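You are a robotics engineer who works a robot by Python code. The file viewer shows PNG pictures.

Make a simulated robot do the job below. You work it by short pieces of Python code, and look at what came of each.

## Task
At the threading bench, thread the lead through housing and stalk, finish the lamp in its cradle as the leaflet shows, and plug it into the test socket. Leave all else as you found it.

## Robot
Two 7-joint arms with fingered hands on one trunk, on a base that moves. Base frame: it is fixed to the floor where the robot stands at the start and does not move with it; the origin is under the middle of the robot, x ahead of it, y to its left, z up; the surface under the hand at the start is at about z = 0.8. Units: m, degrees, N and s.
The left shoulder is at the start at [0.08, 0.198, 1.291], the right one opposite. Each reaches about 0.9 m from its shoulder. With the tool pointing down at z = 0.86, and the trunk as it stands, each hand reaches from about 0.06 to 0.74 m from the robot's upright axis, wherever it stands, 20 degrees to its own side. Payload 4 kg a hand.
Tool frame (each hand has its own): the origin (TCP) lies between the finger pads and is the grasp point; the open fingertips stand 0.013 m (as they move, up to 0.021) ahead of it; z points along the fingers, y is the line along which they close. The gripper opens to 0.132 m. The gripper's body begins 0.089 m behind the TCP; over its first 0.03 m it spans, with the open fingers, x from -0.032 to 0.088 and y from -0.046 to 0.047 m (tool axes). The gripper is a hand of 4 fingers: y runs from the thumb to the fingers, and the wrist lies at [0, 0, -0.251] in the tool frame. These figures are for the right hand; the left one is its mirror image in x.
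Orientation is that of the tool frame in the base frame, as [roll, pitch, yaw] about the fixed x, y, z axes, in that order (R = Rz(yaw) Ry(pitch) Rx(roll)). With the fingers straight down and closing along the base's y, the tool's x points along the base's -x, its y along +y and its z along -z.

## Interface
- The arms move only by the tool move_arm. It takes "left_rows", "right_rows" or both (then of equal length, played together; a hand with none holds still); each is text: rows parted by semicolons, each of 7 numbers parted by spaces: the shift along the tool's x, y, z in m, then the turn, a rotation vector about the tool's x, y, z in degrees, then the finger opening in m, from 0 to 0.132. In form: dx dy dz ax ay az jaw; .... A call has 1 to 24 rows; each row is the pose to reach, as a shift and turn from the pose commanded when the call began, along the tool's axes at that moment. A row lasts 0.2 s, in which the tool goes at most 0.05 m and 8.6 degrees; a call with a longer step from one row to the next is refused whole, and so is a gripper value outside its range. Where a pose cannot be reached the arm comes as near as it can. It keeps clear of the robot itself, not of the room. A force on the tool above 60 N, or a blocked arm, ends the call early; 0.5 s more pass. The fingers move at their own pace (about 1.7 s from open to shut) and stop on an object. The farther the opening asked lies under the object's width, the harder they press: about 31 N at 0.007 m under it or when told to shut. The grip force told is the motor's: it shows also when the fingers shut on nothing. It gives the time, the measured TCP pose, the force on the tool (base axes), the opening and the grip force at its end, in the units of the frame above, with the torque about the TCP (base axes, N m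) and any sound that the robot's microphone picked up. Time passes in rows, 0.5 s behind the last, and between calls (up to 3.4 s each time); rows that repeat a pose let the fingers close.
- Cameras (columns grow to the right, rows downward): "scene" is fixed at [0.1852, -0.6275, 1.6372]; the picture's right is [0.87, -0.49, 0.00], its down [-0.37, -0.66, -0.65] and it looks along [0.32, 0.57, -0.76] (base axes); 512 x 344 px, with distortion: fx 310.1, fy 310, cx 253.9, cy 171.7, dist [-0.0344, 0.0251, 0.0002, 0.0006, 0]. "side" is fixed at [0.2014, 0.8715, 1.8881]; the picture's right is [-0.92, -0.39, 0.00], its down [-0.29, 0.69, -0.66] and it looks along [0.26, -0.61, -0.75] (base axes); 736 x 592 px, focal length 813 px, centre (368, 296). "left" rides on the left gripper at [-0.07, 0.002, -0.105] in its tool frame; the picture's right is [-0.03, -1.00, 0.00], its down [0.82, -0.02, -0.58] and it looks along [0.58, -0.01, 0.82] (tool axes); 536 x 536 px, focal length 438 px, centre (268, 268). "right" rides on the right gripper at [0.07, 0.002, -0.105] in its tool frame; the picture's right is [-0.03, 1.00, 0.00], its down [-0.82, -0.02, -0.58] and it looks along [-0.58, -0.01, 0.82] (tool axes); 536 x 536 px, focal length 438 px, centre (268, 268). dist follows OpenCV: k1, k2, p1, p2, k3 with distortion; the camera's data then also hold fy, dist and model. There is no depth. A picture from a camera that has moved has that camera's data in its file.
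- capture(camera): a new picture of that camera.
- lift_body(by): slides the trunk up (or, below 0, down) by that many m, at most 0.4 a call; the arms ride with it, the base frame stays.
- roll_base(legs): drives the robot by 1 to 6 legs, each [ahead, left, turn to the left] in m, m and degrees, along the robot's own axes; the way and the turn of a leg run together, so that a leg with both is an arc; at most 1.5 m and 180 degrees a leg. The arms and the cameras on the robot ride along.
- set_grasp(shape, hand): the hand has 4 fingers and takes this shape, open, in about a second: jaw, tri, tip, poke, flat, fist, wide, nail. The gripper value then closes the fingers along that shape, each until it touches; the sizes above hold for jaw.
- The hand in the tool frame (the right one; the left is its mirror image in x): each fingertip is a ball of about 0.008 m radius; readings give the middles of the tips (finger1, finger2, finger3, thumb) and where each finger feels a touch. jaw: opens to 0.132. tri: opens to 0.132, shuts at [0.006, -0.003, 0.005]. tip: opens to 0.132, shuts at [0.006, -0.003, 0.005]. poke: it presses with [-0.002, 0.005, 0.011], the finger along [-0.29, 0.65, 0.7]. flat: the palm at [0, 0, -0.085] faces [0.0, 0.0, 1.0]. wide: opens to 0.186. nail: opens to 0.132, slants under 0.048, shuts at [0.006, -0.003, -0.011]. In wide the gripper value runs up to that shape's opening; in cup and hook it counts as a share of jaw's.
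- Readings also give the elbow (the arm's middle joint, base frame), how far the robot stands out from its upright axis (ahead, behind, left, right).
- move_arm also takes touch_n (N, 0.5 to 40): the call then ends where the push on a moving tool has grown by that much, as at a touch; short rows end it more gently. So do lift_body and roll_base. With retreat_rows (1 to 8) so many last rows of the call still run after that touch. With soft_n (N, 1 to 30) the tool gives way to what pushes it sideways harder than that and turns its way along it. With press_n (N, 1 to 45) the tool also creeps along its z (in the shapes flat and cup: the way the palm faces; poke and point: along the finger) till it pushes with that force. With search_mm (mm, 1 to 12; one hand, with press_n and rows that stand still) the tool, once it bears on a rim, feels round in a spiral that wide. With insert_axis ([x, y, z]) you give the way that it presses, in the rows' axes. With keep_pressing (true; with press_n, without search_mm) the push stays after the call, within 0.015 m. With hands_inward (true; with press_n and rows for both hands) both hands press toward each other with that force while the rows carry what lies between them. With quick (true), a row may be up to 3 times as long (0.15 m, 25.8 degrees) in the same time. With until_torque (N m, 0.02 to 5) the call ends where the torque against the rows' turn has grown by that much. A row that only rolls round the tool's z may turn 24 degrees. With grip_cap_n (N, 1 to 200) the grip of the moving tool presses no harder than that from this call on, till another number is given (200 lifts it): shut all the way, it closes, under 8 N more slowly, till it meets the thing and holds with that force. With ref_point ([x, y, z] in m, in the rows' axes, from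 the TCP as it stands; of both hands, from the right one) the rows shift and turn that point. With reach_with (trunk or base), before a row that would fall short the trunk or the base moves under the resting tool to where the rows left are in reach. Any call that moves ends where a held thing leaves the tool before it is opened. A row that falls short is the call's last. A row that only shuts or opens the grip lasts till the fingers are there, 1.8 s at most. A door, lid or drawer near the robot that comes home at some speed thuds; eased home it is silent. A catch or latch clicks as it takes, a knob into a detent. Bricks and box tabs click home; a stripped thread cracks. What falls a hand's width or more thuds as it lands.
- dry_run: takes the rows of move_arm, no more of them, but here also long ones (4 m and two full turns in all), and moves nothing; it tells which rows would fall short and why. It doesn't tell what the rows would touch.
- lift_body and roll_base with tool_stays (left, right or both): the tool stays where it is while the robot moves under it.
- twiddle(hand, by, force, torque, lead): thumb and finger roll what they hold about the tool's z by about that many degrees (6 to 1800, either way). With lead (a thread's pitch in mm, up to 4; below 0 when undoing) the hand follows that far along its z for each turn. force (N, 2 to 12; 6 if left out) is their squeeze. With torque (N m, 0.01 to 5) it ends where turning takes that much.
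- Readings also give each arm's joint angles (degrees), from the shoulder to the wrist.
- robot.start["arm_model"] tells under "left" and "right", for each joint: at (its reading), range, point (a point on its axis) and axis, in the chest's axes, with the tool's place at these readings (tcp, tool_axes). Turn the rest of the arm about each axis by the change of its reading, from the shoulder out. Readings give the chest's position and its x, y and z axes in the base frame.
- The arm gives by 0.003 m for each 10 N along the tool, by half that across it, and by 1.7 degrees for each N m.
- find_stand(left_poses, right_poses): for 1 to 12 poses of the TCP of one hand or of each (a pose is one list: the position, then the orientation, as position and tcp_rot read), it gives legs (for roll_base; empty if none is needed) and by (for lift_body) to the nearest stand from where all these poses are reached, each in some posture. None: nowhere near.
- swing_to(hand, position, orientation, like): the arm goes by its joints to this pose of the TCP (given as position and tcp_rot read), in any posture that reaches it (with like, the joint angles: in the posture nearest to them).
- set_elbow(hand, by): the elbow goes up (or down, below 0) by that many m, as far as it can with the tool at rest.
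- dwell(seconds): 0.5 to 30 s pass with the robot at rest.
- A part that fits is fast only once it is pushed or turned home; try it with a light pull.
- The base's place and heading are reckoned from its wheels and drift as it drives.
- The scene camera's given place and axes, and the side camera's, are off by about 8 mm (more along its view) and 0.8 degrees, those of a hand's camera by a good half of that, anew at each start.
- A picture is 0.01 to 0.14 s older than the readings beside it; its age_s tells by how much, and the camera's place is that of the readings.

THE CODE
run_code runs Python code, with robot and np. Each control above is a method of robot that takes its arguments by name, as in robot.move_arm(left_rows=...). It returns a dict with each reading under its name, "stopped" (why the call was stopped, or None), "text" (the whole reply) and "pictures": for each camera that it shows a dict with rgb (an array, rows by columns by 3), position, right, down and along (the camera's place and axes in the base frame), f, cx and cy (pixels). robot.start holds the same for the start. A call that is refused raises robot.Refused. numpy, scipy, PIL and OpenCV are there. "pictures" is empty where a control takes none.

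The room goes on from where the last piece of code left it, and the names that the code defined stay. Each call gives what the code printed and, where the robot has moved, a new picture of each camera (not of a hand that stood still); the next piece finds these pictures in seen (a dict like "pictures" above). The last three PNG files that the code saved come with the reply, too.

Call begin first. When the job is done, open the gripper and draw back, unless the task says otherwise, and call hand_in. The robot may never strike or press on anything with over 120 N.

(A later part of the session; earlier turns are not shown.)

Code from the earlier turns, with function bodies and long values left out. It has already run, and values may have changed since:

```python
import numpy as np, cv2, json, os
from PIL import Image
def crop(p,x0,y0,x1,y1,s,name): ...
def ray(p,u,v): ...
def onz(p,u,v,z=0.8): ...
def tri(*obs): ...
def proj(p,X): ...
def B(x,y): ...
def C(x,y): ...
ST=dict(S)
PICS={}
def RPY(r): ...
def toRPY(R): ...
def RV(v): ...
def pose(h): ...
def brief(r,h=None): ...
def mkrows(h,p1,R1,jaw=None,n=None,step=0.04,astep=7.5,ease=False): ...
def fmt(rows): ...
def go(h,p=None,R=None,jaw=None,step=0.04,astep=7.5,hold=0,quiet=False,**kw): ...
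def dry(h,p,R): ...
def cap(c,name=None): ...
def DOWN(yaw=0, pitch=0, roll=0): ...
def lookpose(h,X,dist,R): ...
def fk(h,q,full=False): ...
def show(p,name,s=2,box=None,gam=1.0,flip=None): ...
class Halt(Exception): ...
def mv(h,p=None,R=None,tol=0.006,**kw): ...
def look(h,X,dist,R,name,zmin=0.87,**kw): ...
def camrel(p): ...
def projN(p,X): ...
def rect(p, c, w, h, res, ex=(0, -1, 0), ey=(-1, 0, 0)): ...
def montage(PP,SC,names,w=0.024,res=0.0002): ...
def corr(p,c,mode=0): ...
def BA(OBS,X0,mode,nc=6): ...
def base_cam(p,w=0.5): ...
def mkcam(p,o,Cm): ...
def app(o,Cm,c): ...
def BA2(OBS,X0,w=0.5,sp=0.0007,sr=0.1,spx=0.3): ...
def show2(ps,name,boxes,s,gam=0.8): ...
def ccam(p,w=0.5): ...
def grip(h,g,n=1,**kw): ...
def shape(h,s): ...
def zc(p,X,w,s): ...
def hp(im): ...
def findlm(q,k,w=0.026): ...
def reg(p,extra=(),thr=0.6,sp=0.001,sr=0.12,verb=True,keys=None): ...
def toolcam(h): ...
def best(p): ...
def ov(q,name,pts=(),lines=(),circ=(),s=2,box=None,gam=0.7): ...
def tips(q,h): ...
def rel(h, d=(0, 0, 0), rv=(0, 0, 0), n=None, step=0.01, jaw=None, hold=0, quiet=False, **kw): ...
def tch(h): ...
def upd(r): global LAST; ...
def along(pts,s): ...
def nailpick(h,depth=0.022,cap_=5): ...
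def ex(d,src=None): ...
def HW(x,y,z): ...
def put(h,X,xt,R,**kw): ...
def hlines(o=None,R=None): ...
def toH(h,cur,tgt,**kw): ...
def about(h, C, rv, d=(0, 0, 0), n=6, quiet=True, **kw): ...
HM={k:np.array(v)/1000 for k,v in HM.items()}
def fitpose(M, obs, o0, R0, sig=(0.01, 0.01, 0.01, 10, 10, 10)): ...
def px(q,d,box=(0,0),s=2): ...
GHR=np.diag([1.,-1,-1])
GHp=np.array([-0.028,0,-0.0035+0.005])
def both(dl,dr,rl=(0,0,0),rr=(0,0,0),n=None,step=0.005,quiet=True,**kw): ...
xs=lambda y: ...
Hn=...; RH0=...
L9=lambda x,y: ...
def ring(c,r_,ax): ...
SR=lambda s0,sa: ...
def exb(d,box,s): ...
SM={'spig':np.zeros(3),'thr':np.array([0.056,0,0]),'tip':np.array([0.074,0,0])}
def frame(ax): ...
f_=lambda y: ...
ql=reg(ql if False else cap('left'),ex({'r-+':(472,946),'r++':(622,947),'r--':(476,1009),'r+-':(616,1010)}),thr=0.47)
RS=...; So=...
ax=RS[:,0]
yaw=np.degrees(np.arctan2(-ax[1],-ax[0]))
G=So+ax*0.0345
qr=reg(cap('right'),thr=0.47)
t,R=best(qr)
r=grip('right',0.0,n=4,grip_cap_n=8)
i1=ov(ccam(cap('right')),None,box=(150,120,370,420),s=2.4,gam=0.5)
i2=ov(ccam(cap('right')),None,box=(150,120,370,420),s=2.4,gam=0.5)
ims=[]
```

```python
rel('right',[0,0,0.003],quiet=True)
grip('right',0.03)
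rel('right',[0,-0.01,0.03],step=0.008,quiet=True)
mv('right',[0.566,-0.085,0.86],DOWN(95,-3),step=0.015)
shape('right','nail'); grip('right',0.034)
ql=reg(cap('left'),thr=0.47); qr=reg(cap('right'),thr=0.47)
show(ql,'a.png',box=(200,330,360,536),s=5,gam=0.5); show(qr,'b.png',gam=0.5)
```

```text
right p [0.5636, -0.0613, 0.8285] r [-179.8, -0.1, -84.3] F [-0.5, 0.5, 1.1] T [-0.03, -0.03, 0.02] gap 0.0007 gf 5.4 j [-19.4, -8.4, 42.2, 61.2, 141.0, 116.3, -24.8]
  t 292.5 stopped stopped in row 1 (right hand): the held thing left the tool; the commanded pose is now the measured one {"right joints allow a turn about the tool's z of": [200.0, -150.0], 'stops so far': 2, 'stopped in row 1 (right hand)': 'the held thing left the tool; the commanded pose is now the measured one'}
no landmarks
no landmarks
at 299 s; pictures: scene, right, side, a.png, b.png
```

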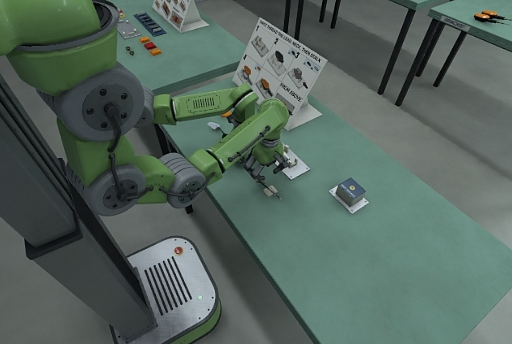

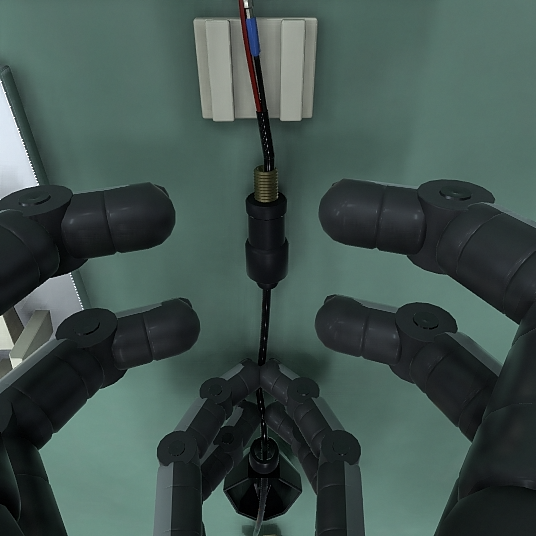

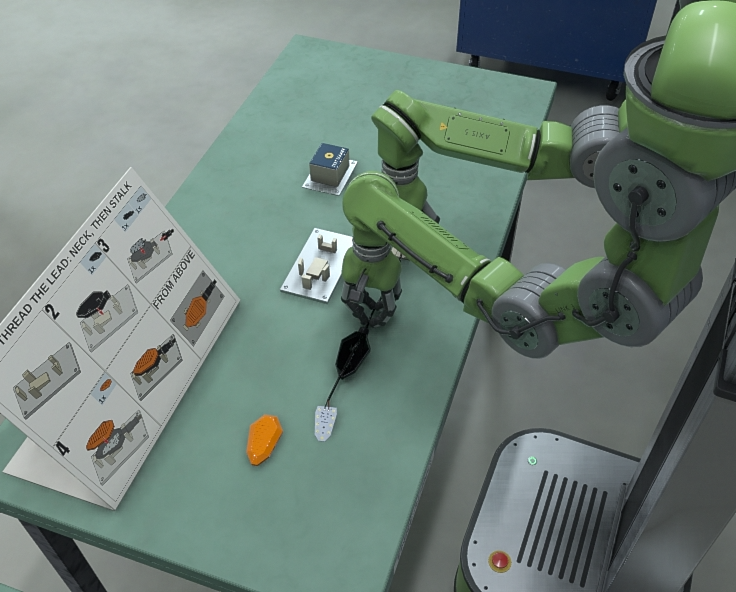

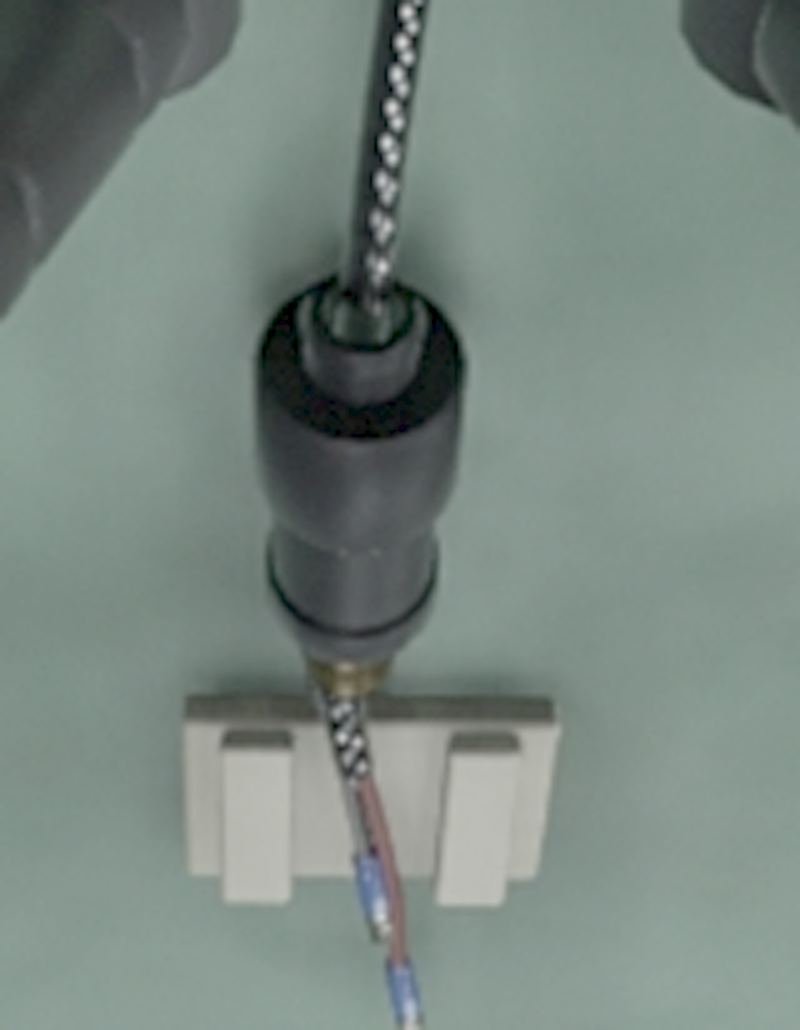

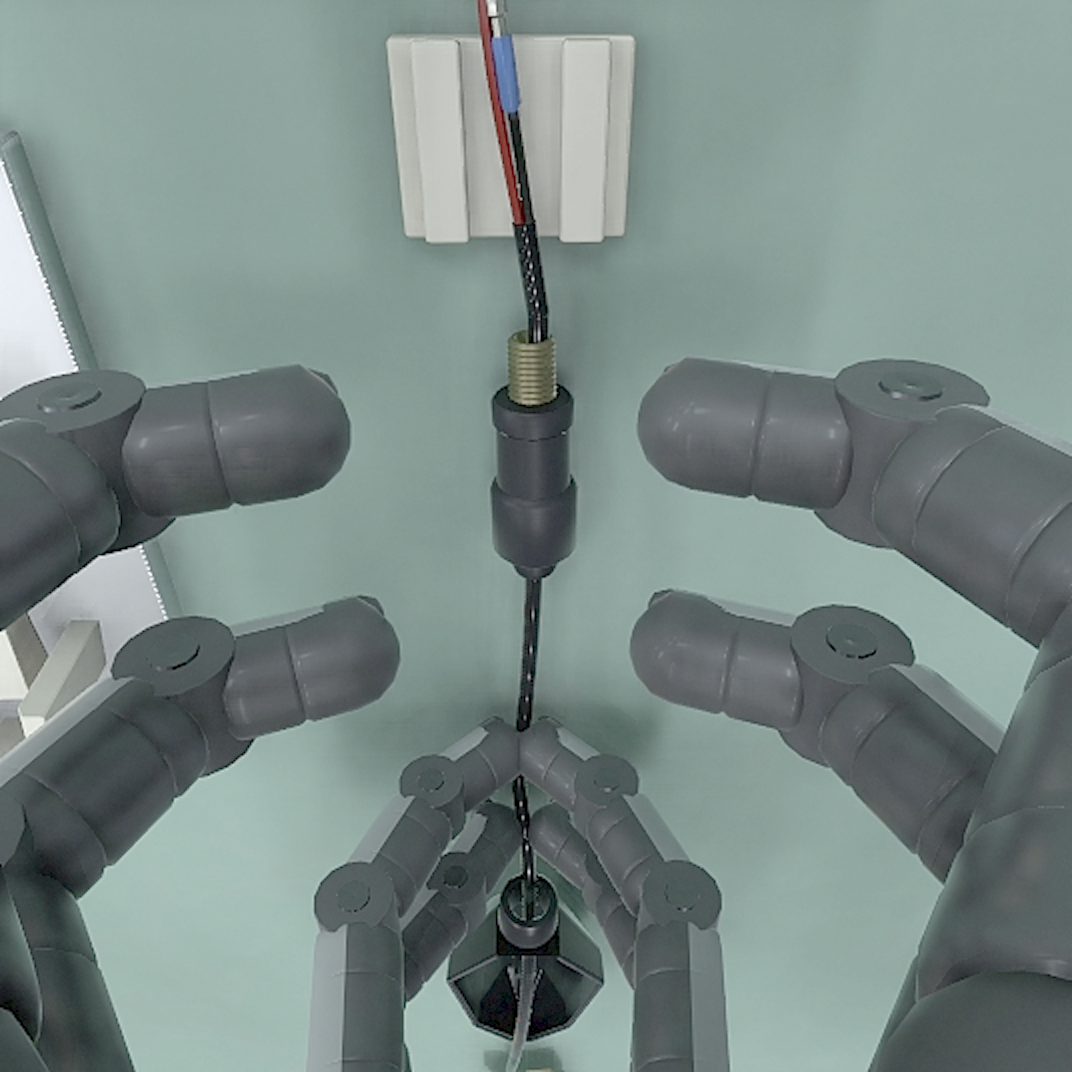

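```python
grip('left',0.022)
rel('left',[0,0,0.035],step=0.008,quiet=True)
mv('left',[0.553,0.15,0.875],DOWN(94,0),jaw=0.066,step=0.02)
ql=reg(cap('left'),thr=0.47); qr=reg(cap('right'),ex({'r+-':(387,36),'r--':(635,36),'r++':(406,237),'r-+':(625,235)}),thr=0.47)
show(ql,'a.png',gam=0.5); show(qr,'b.png',gam=0.5)
```

```text
reg [('A', 0.59), ('C', 0.67)] shift [1.2 1.1 0. ] rot [ 0.02  0.07 -0.01] res [ 0.2 -0.1 -0.1  0.1]
reg [] shift [ 1.9 -0.1  0.7] rot [ 0.   -0.03 -0.02] res [-0.1  0.7  0.1 -0.8  0.1 -0.7 -0.1  1. ]
at 304 s; pictures: scene, left, side, a.png, b.png
```

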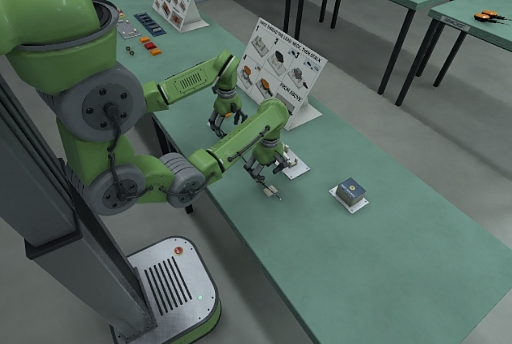

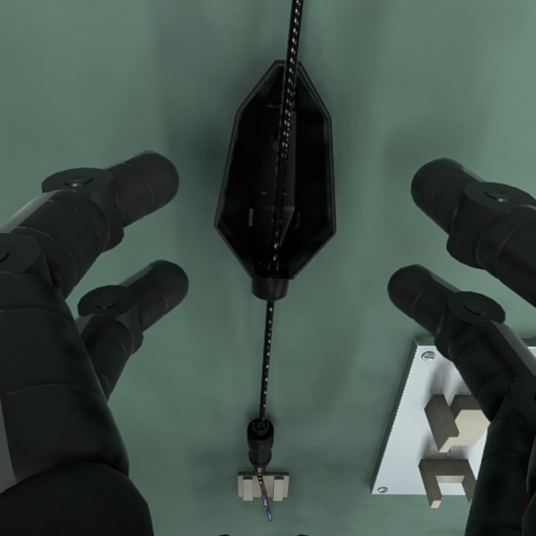

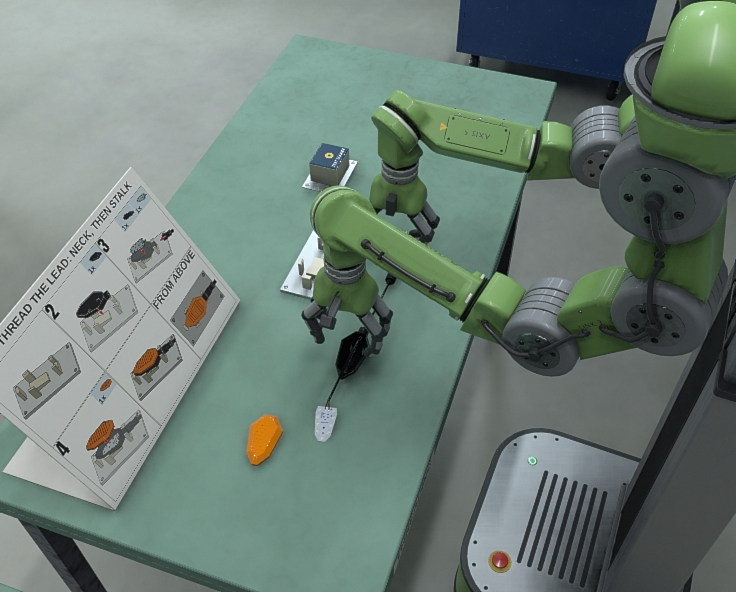

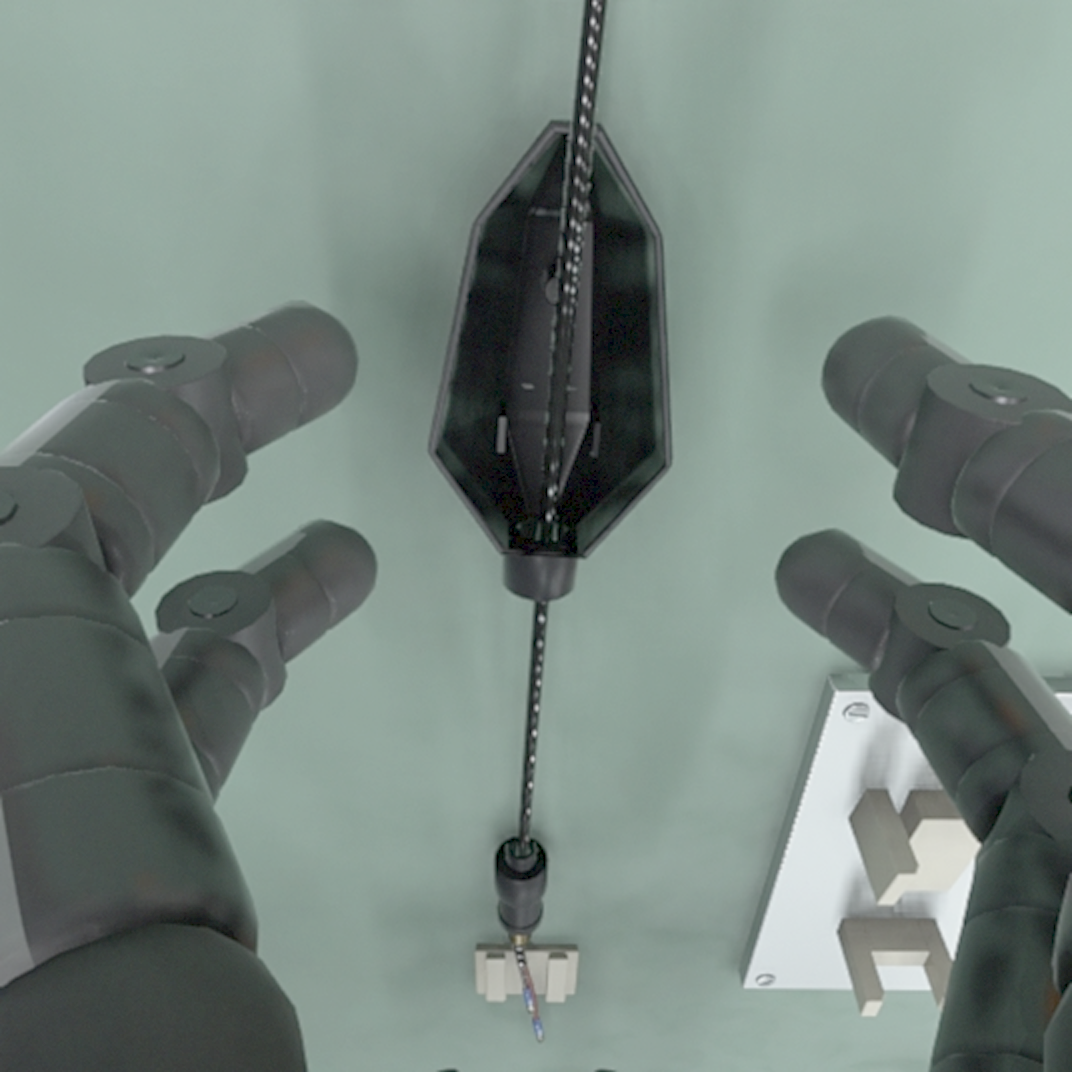

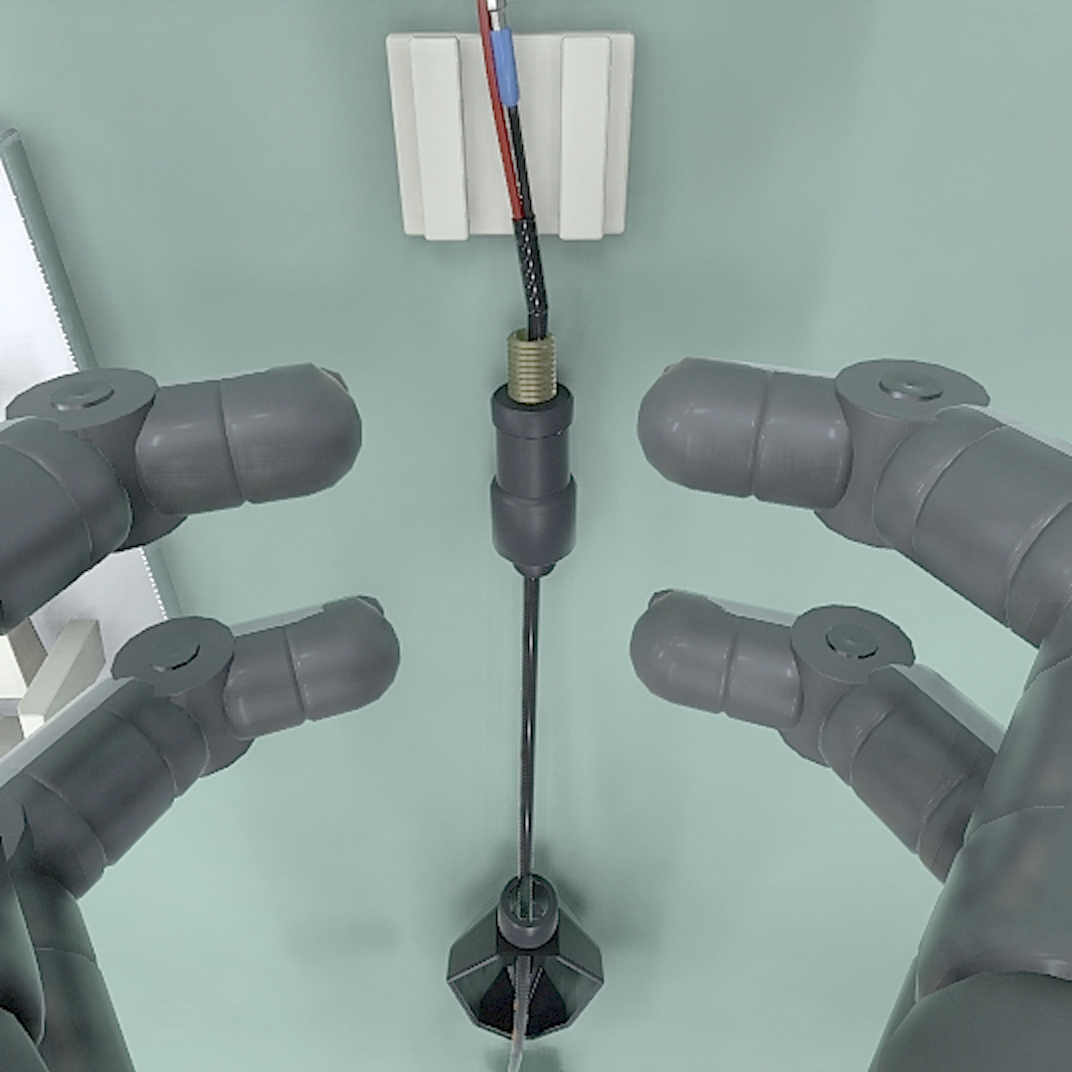

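```python
OFF={'left':np.array([0.0011,0.0006,0]),'right':np.array([0.0017,-0.0003,0])}
def pose(h): return np.array(ST[h+'_position'],float)+OFF[h],RPY(ST[h+'_tcp_rot'])
def cap(c,name=None):
    r=robot.capture(camera=c); p=r['pictures'][c]
    if c in('left','right'):
        p['tcp']=pose(c); p['position']=np.array(p['position'])+OFF[c]
    p['cam']=c
    if name: PICS[name]=p
    return p
Hn,RH0=fitpose(HM,px(ql,{'Hw-':(429,450),'Hw+':(672,463),'Hn-':(502,552),'Hn+':(583,557),'Hm-':(473,226),'Hm+':(663,236),'Ht-':(551,121),'Ht+':(601,124)})+px(qr,{'neck':(529,900)}),Hn,RH0,sig=(.01,.01,.001,1,1,10))
So,RS=fitpose(SM,[(ql,'spig',(520/2,851/2)),(qr,'thr',(532/2,337/2))],np.array([0.56,-0.028,0.8092]),frame(np.array([0.08,-1,-0.03])),sig=(.01,.01,.0005,1.,1.,10))
ax=RS[:,0]; print(ax)
ov(qr,'a.png',lines=SR(So,ax),box=(215,130,315,320),s=5,gam=0.5)
yaw=np.degrees(np.arctan2(-ax[1],-ax[0])); print(yaw)
G=So+ax*0.0335; G[2]=0.809
NB=np.array([0,0,-0.0108])
put('right',G+[0,0,0.025],NB,DOWN(yaw,0),step=0.008,jaw=0.03)
put('right',G+[0,0,0.004],NB,DOWN(yaw,0),step=0.004)
qr=reg(cap('right'),thr=0.47); t,R=best(qr); print((R.T@(So-t)*1000).round(1),(R.T@(So+ax*0.056-t)*1000).round(1))
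ov(qr,'b.png',lines=SR(So,ax),gam=0.5)
```

```text
fit [0.554  0.1054 0.8312] [  0.62  -5.59 -88.13] res [ 0.1  0.2 -0.1  0.5 -0.7 -0.8  1.9 -1.   0.3 -1.3 -0.6 -0.4 -0.5  1.1  0.3  1.3  0.9  1.1]
fit [ 0.5598 -0.0325  0.8105] [  0.     0.47 -84.94] res [ 0.  -0.8 -0.  -0.3]
[ 0.0882 -0.9961 -0.0083]
95.05890226048648
no landmarks
[-32.7  -0.3  -8.9] [23.3 -0.5 -8.4]
at 307 s; pictures: scene, right, side, a.png, b.png
```

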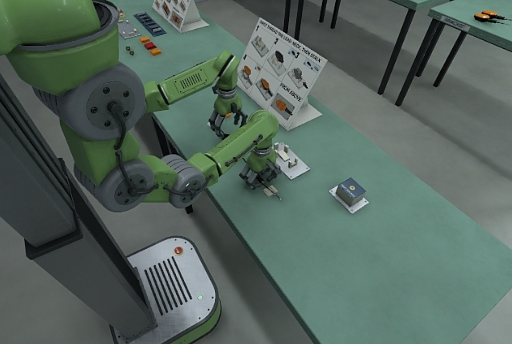

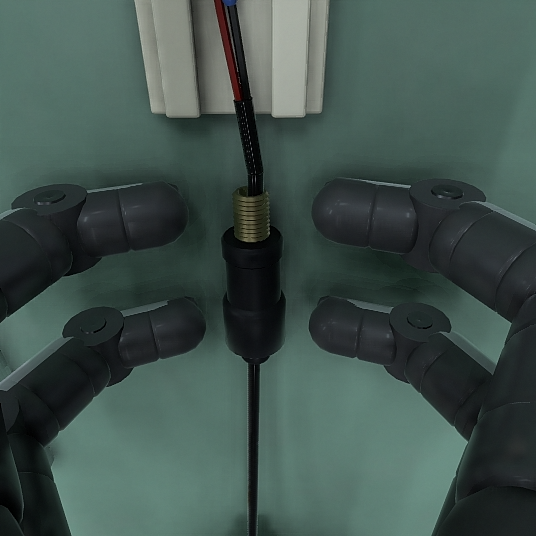

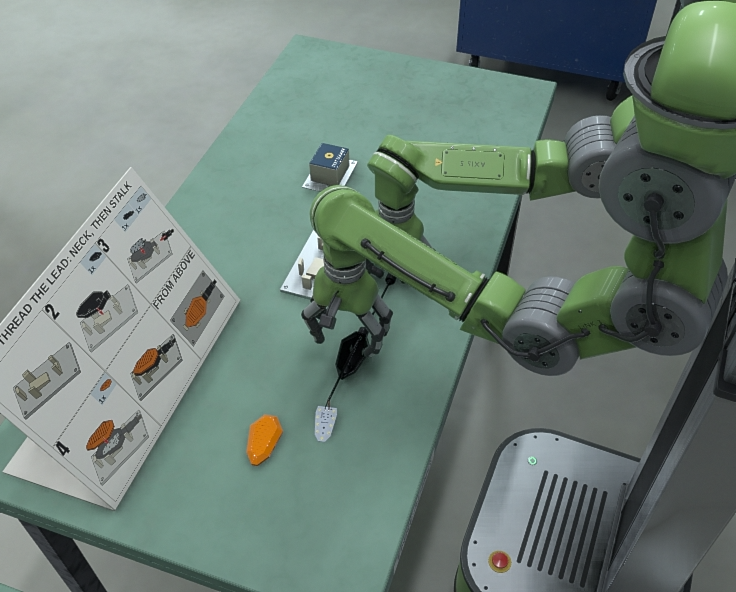

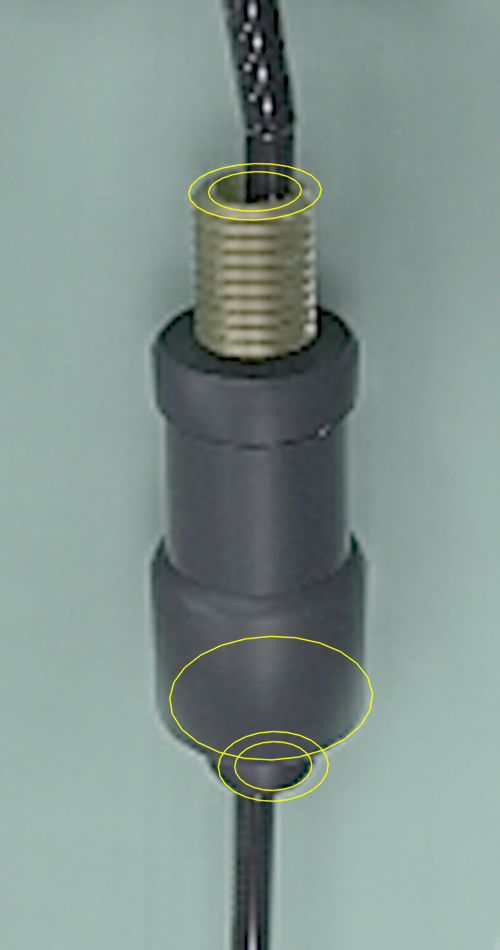

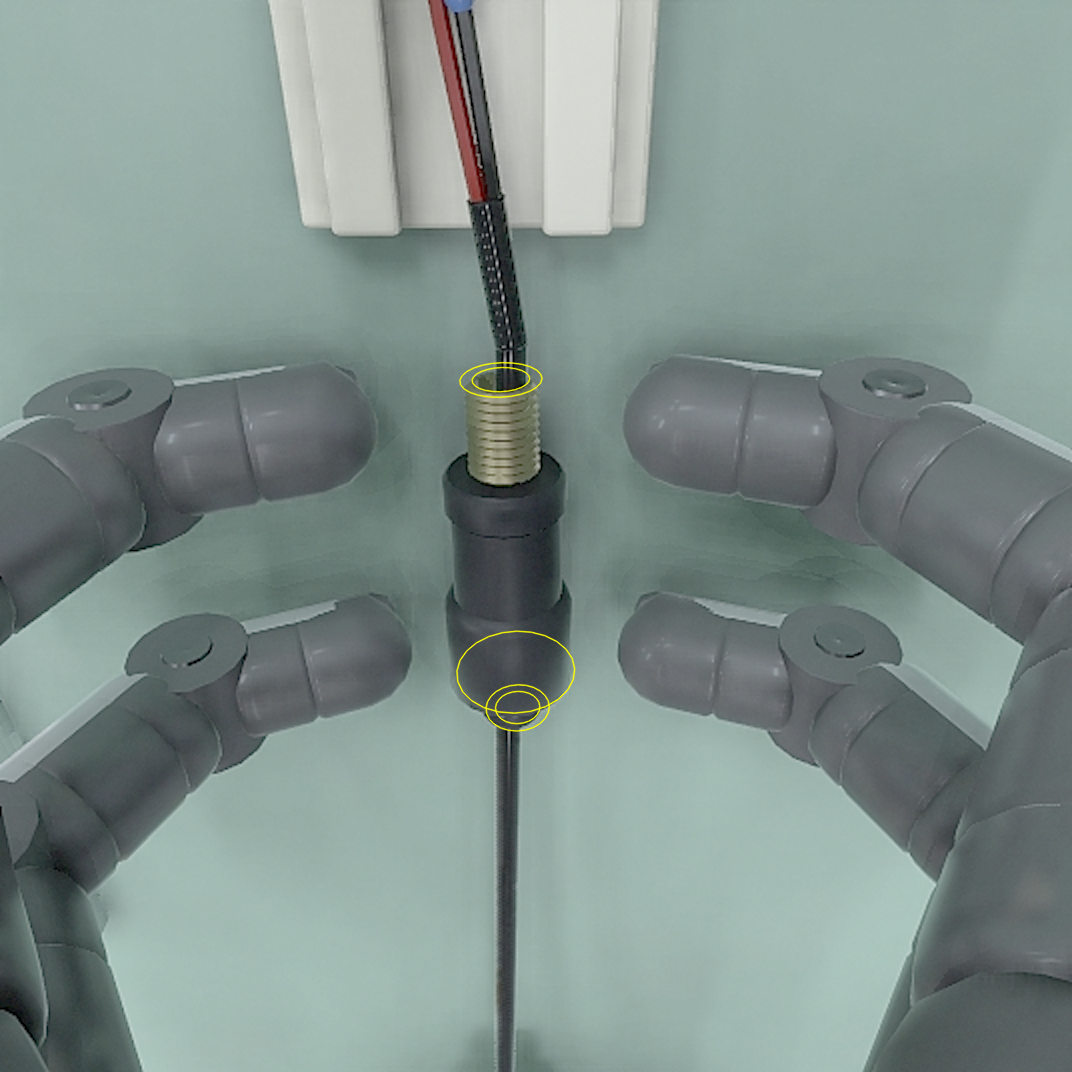

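```python
rel('right',[0.0003,-0.001,0],rv=(0,0,-1.7),quiet=True)
r=rel('right',[0,0,-0.008],step=0.001,touch_n=2); tch('right')
r=grip('right',0.0,n=4,grip_cap_n=6); brief(r,'right'); tch('right')
rel('right',[0,0,0.004],step=0.002,quiet=True); tch('right')
r=upd(robot.dwell(seconds=3)); tch('right')
show(cap('right'),'a.png',gam=0.5)
```

```text
right p [0.562, -0.0665, 0.7982] r [-179.7, -0.2, -86.8] F [-0.5, 0.0, 0.0] T [0.0, 0.01, 0.02] gap 0.0299 gf 0.1 j [-18.6, -6.7, 37.2, 60.2, 144.3, 110.0, -20.0]
  t 309.7 stopped stopped in row 8 (right hand): the force on the tool changed by as much as was asked; the commanded pose now lies on the row's line, as far along as the tool got {"right joints allow a turn about the tool's z of": [190.0, -160.0], 'stops so far': 2, 'stopped in row 8 (right hand)': "the force on the tool changed by as much as was asked; the commanded pose now lies on the row's line, as far along as the tool got"}
  tips [[0.0184, 0.0229, -0.0106], [-0.0182, 0.0234, -0.0115], [-0.0182, -0.0226, -0.0106], [0.0177, -0.0229, -0.01]] touch None
right p [0.5619, -0.0666, 0.7975] r [-179.7, -0.2, -86.8] F [0.9, 0.7, -0.6] T [0.01, 0.02, -0.01] gap 0.0115 gf 6.1 j [-18.7, -6.6, 37.1, 60.1, 144.3, 109.9, -19.8]
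  t 311.2 stopped None {'left_mean force': [-0.34, -0.37, -0.13], 'right_mean force': [-0.28, 0.02, 1.17], 'right_touch': [[0.0179, 0.0025, -0.0099], [-0.0183, 0.0094, -0.0119], [-0.018, -0.0092, -0.0101], [0.0189, -0.0058, -0.0091]], "right joints allow a turn about the tool's z of": [190.0, -160.0], 'stops so far': 2}
  tips [[0.0175, 0.009, -0.0109], [-0.0177, 0.0157, -0.0109], [-0.0178, -0.0155, -0.011], [0.0186, -0.0125, -0.011]] touch [[0.0179, 0.0025, -0.0099], [-0.0183, 0.0094, -0.0119], [-0.018, -0.0092, -0.0101], [0.0189, -0.0058, -0.0091]]
  tips [[0.0188, 0.0075, -0.0121], [-0.0177, 0.0157, -0.0109], [-0.0181, -0.0132, -0.0117], [0.0176, -0.0121, -0.0126]] touch [[0.0177, 0.0022, -0.0078], [-0.0184, 0.0097, -0.0115], [-0.0186, -0.0092, -0.0123], [0.0193, -0.0064, -0.0084]]
  tips [[0.0188, 0.0075, -0.0121], [-0.0177, 0.0157, -0.0109], [-0.0181, -0.0132, -0.0117], [0.0171, -0.0116, -0.0107]] touch [[0.0183, 0.0016, -0.0073], [-0.019, 0.0097, -0.0128], [-0.0186, -0.0086, -0.0123], [0.019, -0.0054, -0.0079]]
at 315 s; pictures: scene, right, side, a.png
```

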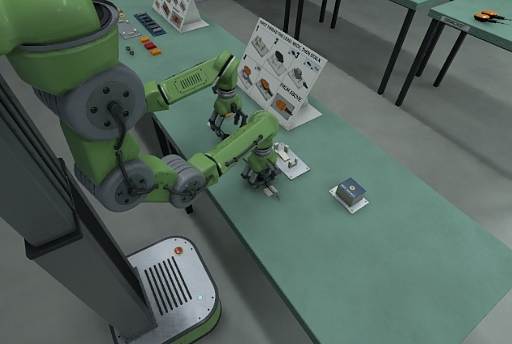

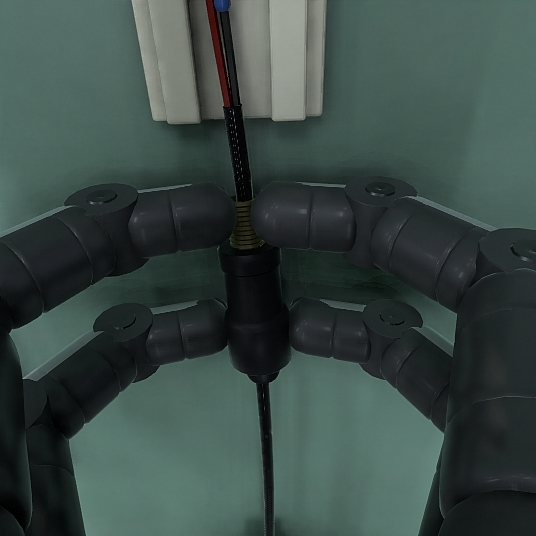

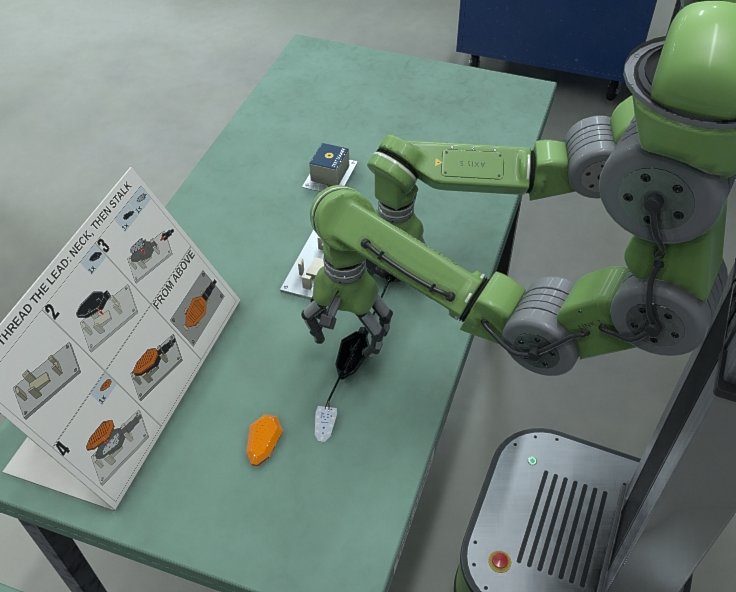

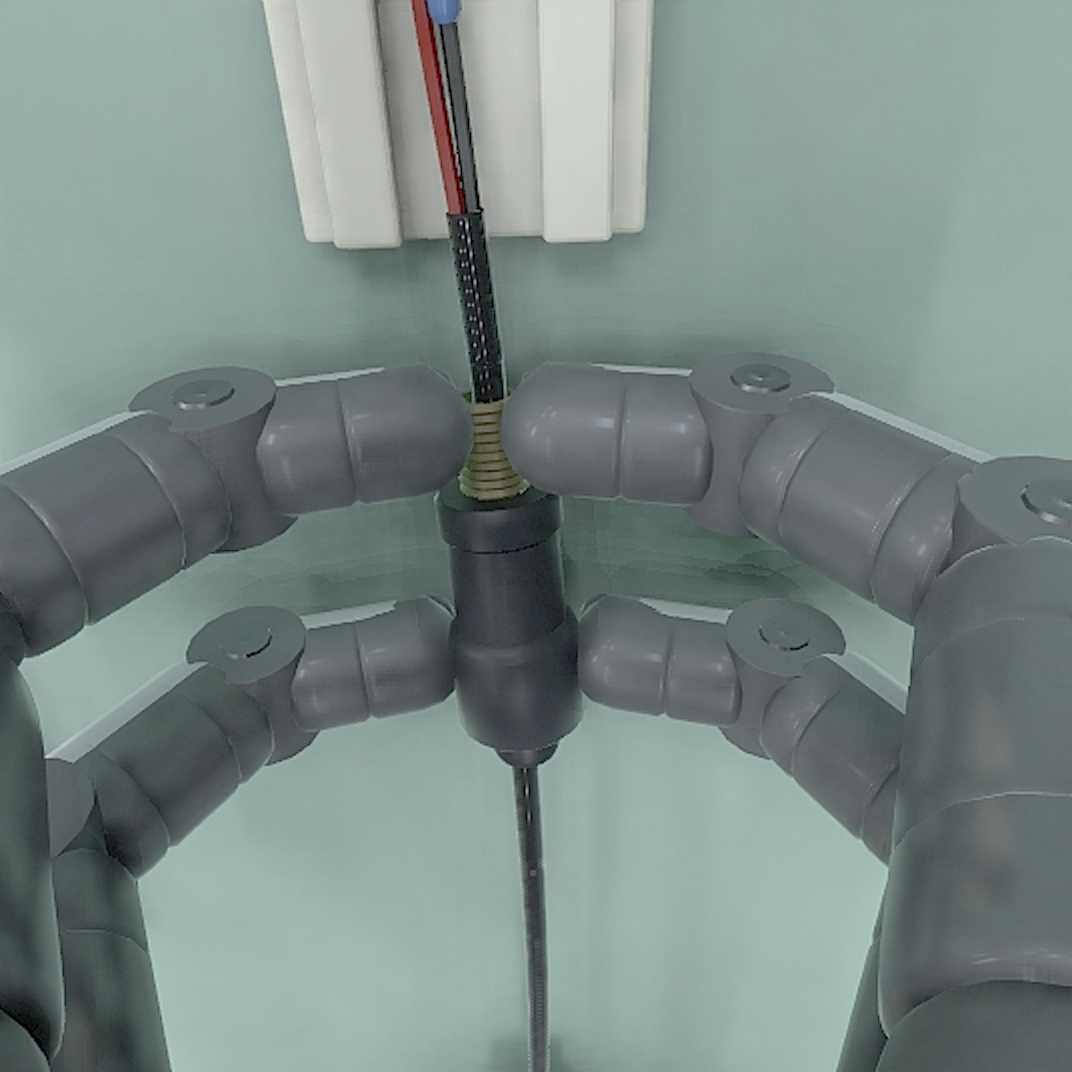

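```python
r=grip('right',0.0,n=2,grip_cap_n=3); tch('right')
ims=[]
for i in range(3):
    ims.append(ov(ccam(cap('right')),None,box=(200,170,320,410),s=2.9,gam=0.5))
    r=upd(robot.dwell(seconds=6)); tch('right')
Image.fromarray(np.hstack(ims)).save('a.png'); brief(r,'right')
show(cap('left'),'b.png',box=(200,380,330,536),s=6,gam=0.45)
```

```text
tips [[0.018, 0.008, -0.0113], [-0.0177, 0.0157, -0.0109], [-0.0184, -0.015, -0.0093], [0.0171, -0.0116, -0.0107]] touch [[0.0176, 0.0019, -0.0081], [-0.0187, 0.01, -0.0124], [-0.0182, -0.0087, -0.0111], [0.0192, -0.0048, -0.0067]]
  tips [[0.018, 0.008, -0.0113], [-0.0185, 0.0163, -0.0106], [-0.0184, -0.015, -0.0093], [0.0184, -0.0118, -0.0105]] touch [[0.0173, 0.0015, -0.0075], [-0.0189, 0.0101, -0.0106], [-0.018, -0.0099, -0.0115], [0.0193, -0.006, -0.0077]]
  tips [[0.018, 0.008, -0.0113], [-0.0185, 0.0163, -0.0106], [-0.0184, -0.015, -0.0093], [0.0184, -0.0118, -0.0105]] touch [[0.017, 0.0019, -0.0087], [-0.0192, 0.0098, -0.0107], [-0.0176, -0.0083, -0.011], [0.0187, -0.0059, -0.0066]]
  tips [[0.018, 0.008, -0.0113], [-0.0185, 0.0163, -0.0106], [-0.0184, -0.015, -0.0093], [0.0184, -0.0118, -0.0105]] touch [[0.0165, 0.0013, -0.0083], [-0.0182, 0.0105, -0.0107], [-0.0186, -0.0092, -0.0111], [0.0186, -0.0056, -0.0068]]
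right p [0.5612, -0.067, 0.8023] r [-179.7, -0.2, -86.8] F [-0.3, 0.1, -0.5] T [0.01, 0.03, -0.03] gap 0.0091 gf 2.4 j [-18.6, -7.0, 37.8, 60.5, 143.8, 110.9, -20.4]
  t 333.8 stopped None {'left_mean force': [0.03, 0.0, 0.04], 'right_mean force': [0.05, -0.08, -0.2], 'right_touch': [[0.0165, 0.0013, -0.0083], [-0.0182, 0.0105, -0.0107], [-0.0186, -0.0092, -0.0111], [0.0186, -0.0056, -0.0068]], 'stops so far': 2}
at 334 s; pictures: scene, side, a.png, b.png
```

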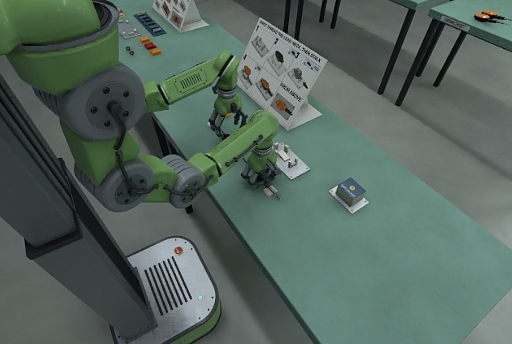

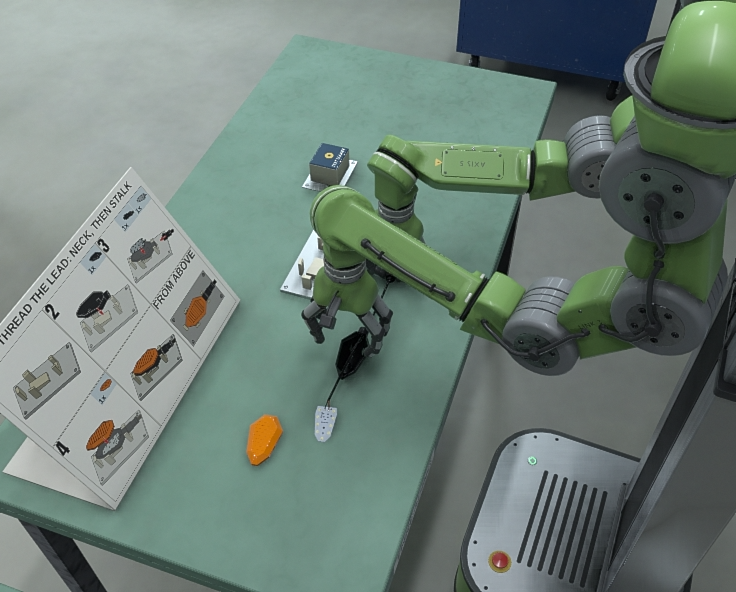

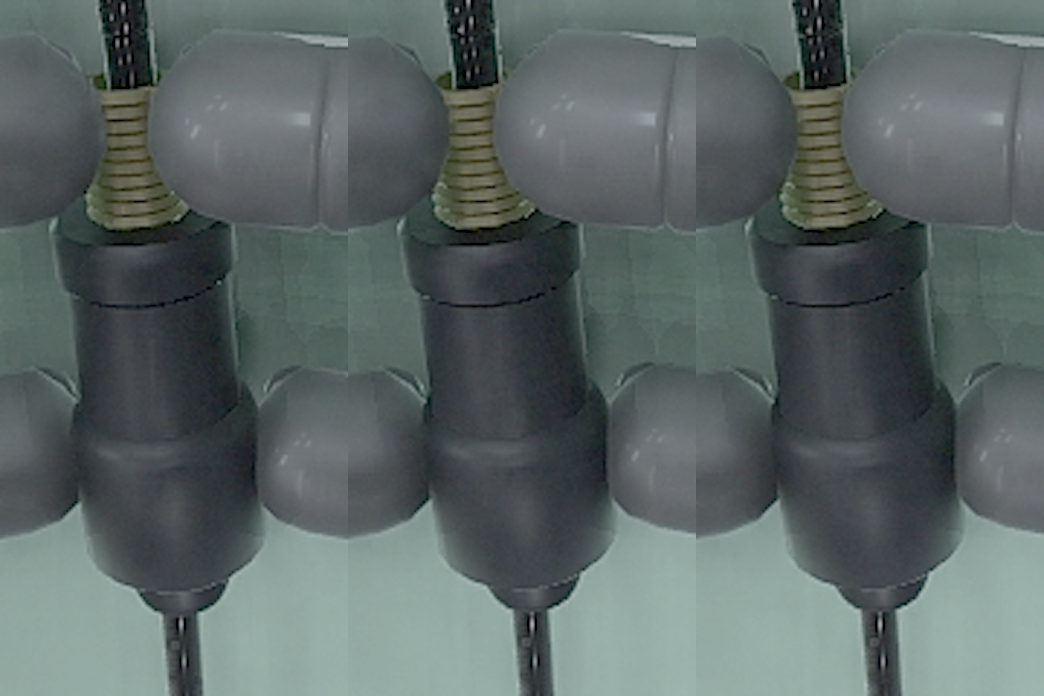

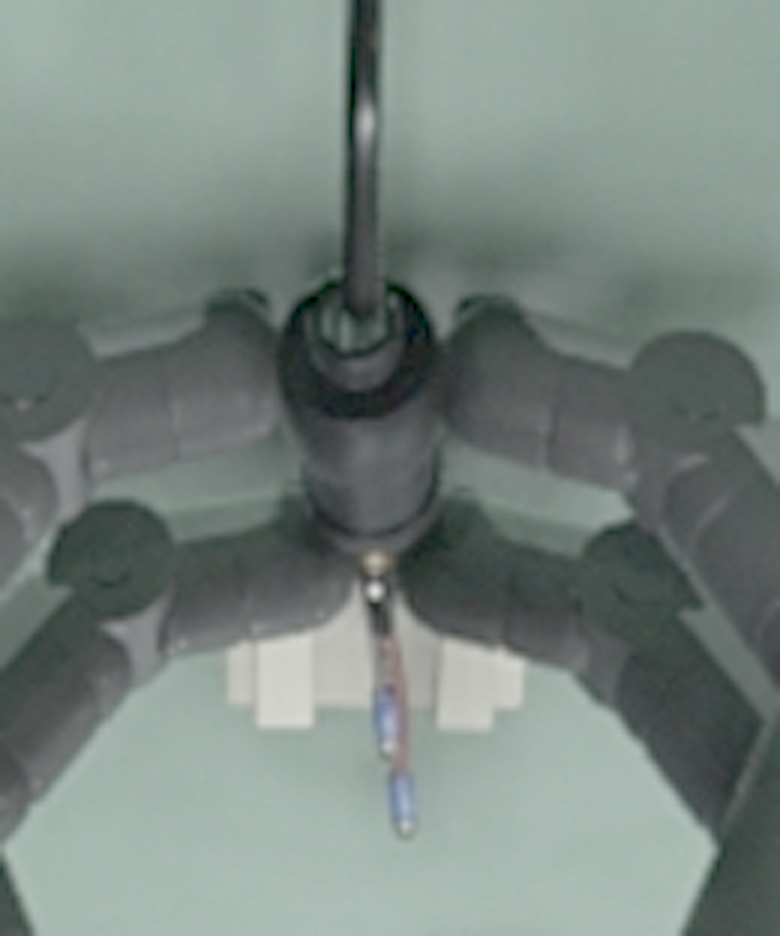

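```python
ql=reg(cap('left'),thr=0.47)
ov(ql,'b.png',lines=hlines(),box=(190,40,360,320),s=3.5,gam=0.5)
RH0=RPY([0.3,-7.0,-88.1])
mv('left',Hn+RH0@(GHp+[0.001,0,0.025]),RH0@GHR,step=0.012)
mv('left',Hn+RH0@(GHp+[0.001,0,0]),RH0@GHR,step=0.006)
ql=reg(cap('left'),thr=0.47); print([(RH0.T@(x-Hn)*1000).round(1) for x in tips(ql,'left')])
ov(ql,'a.png',lines=hlines(),gam=0.5)
```

```text
reg [('A', 0.55), ('C', 0.65)] shift [ 0.5  0.7 -0.1] rot [ 0.02  0.03 -0.01] res [ 0.1 -0.1 -0.   0.1]
reg [('C', 0.59)] shift [ 0.4 -0.1  0.6] rot [-0.05  0.04 -0.  ] res [0.  0.1]
[array([-44.5, -41.5,  -3.1]), array([ -8.7, -41. ,  -3. ]), array([-8.2, 40.7, -3.2]), array([-44.4,  40.8,  -2.7])]
at 336 s; pictures: scene, left, side, b.png, a.png
```

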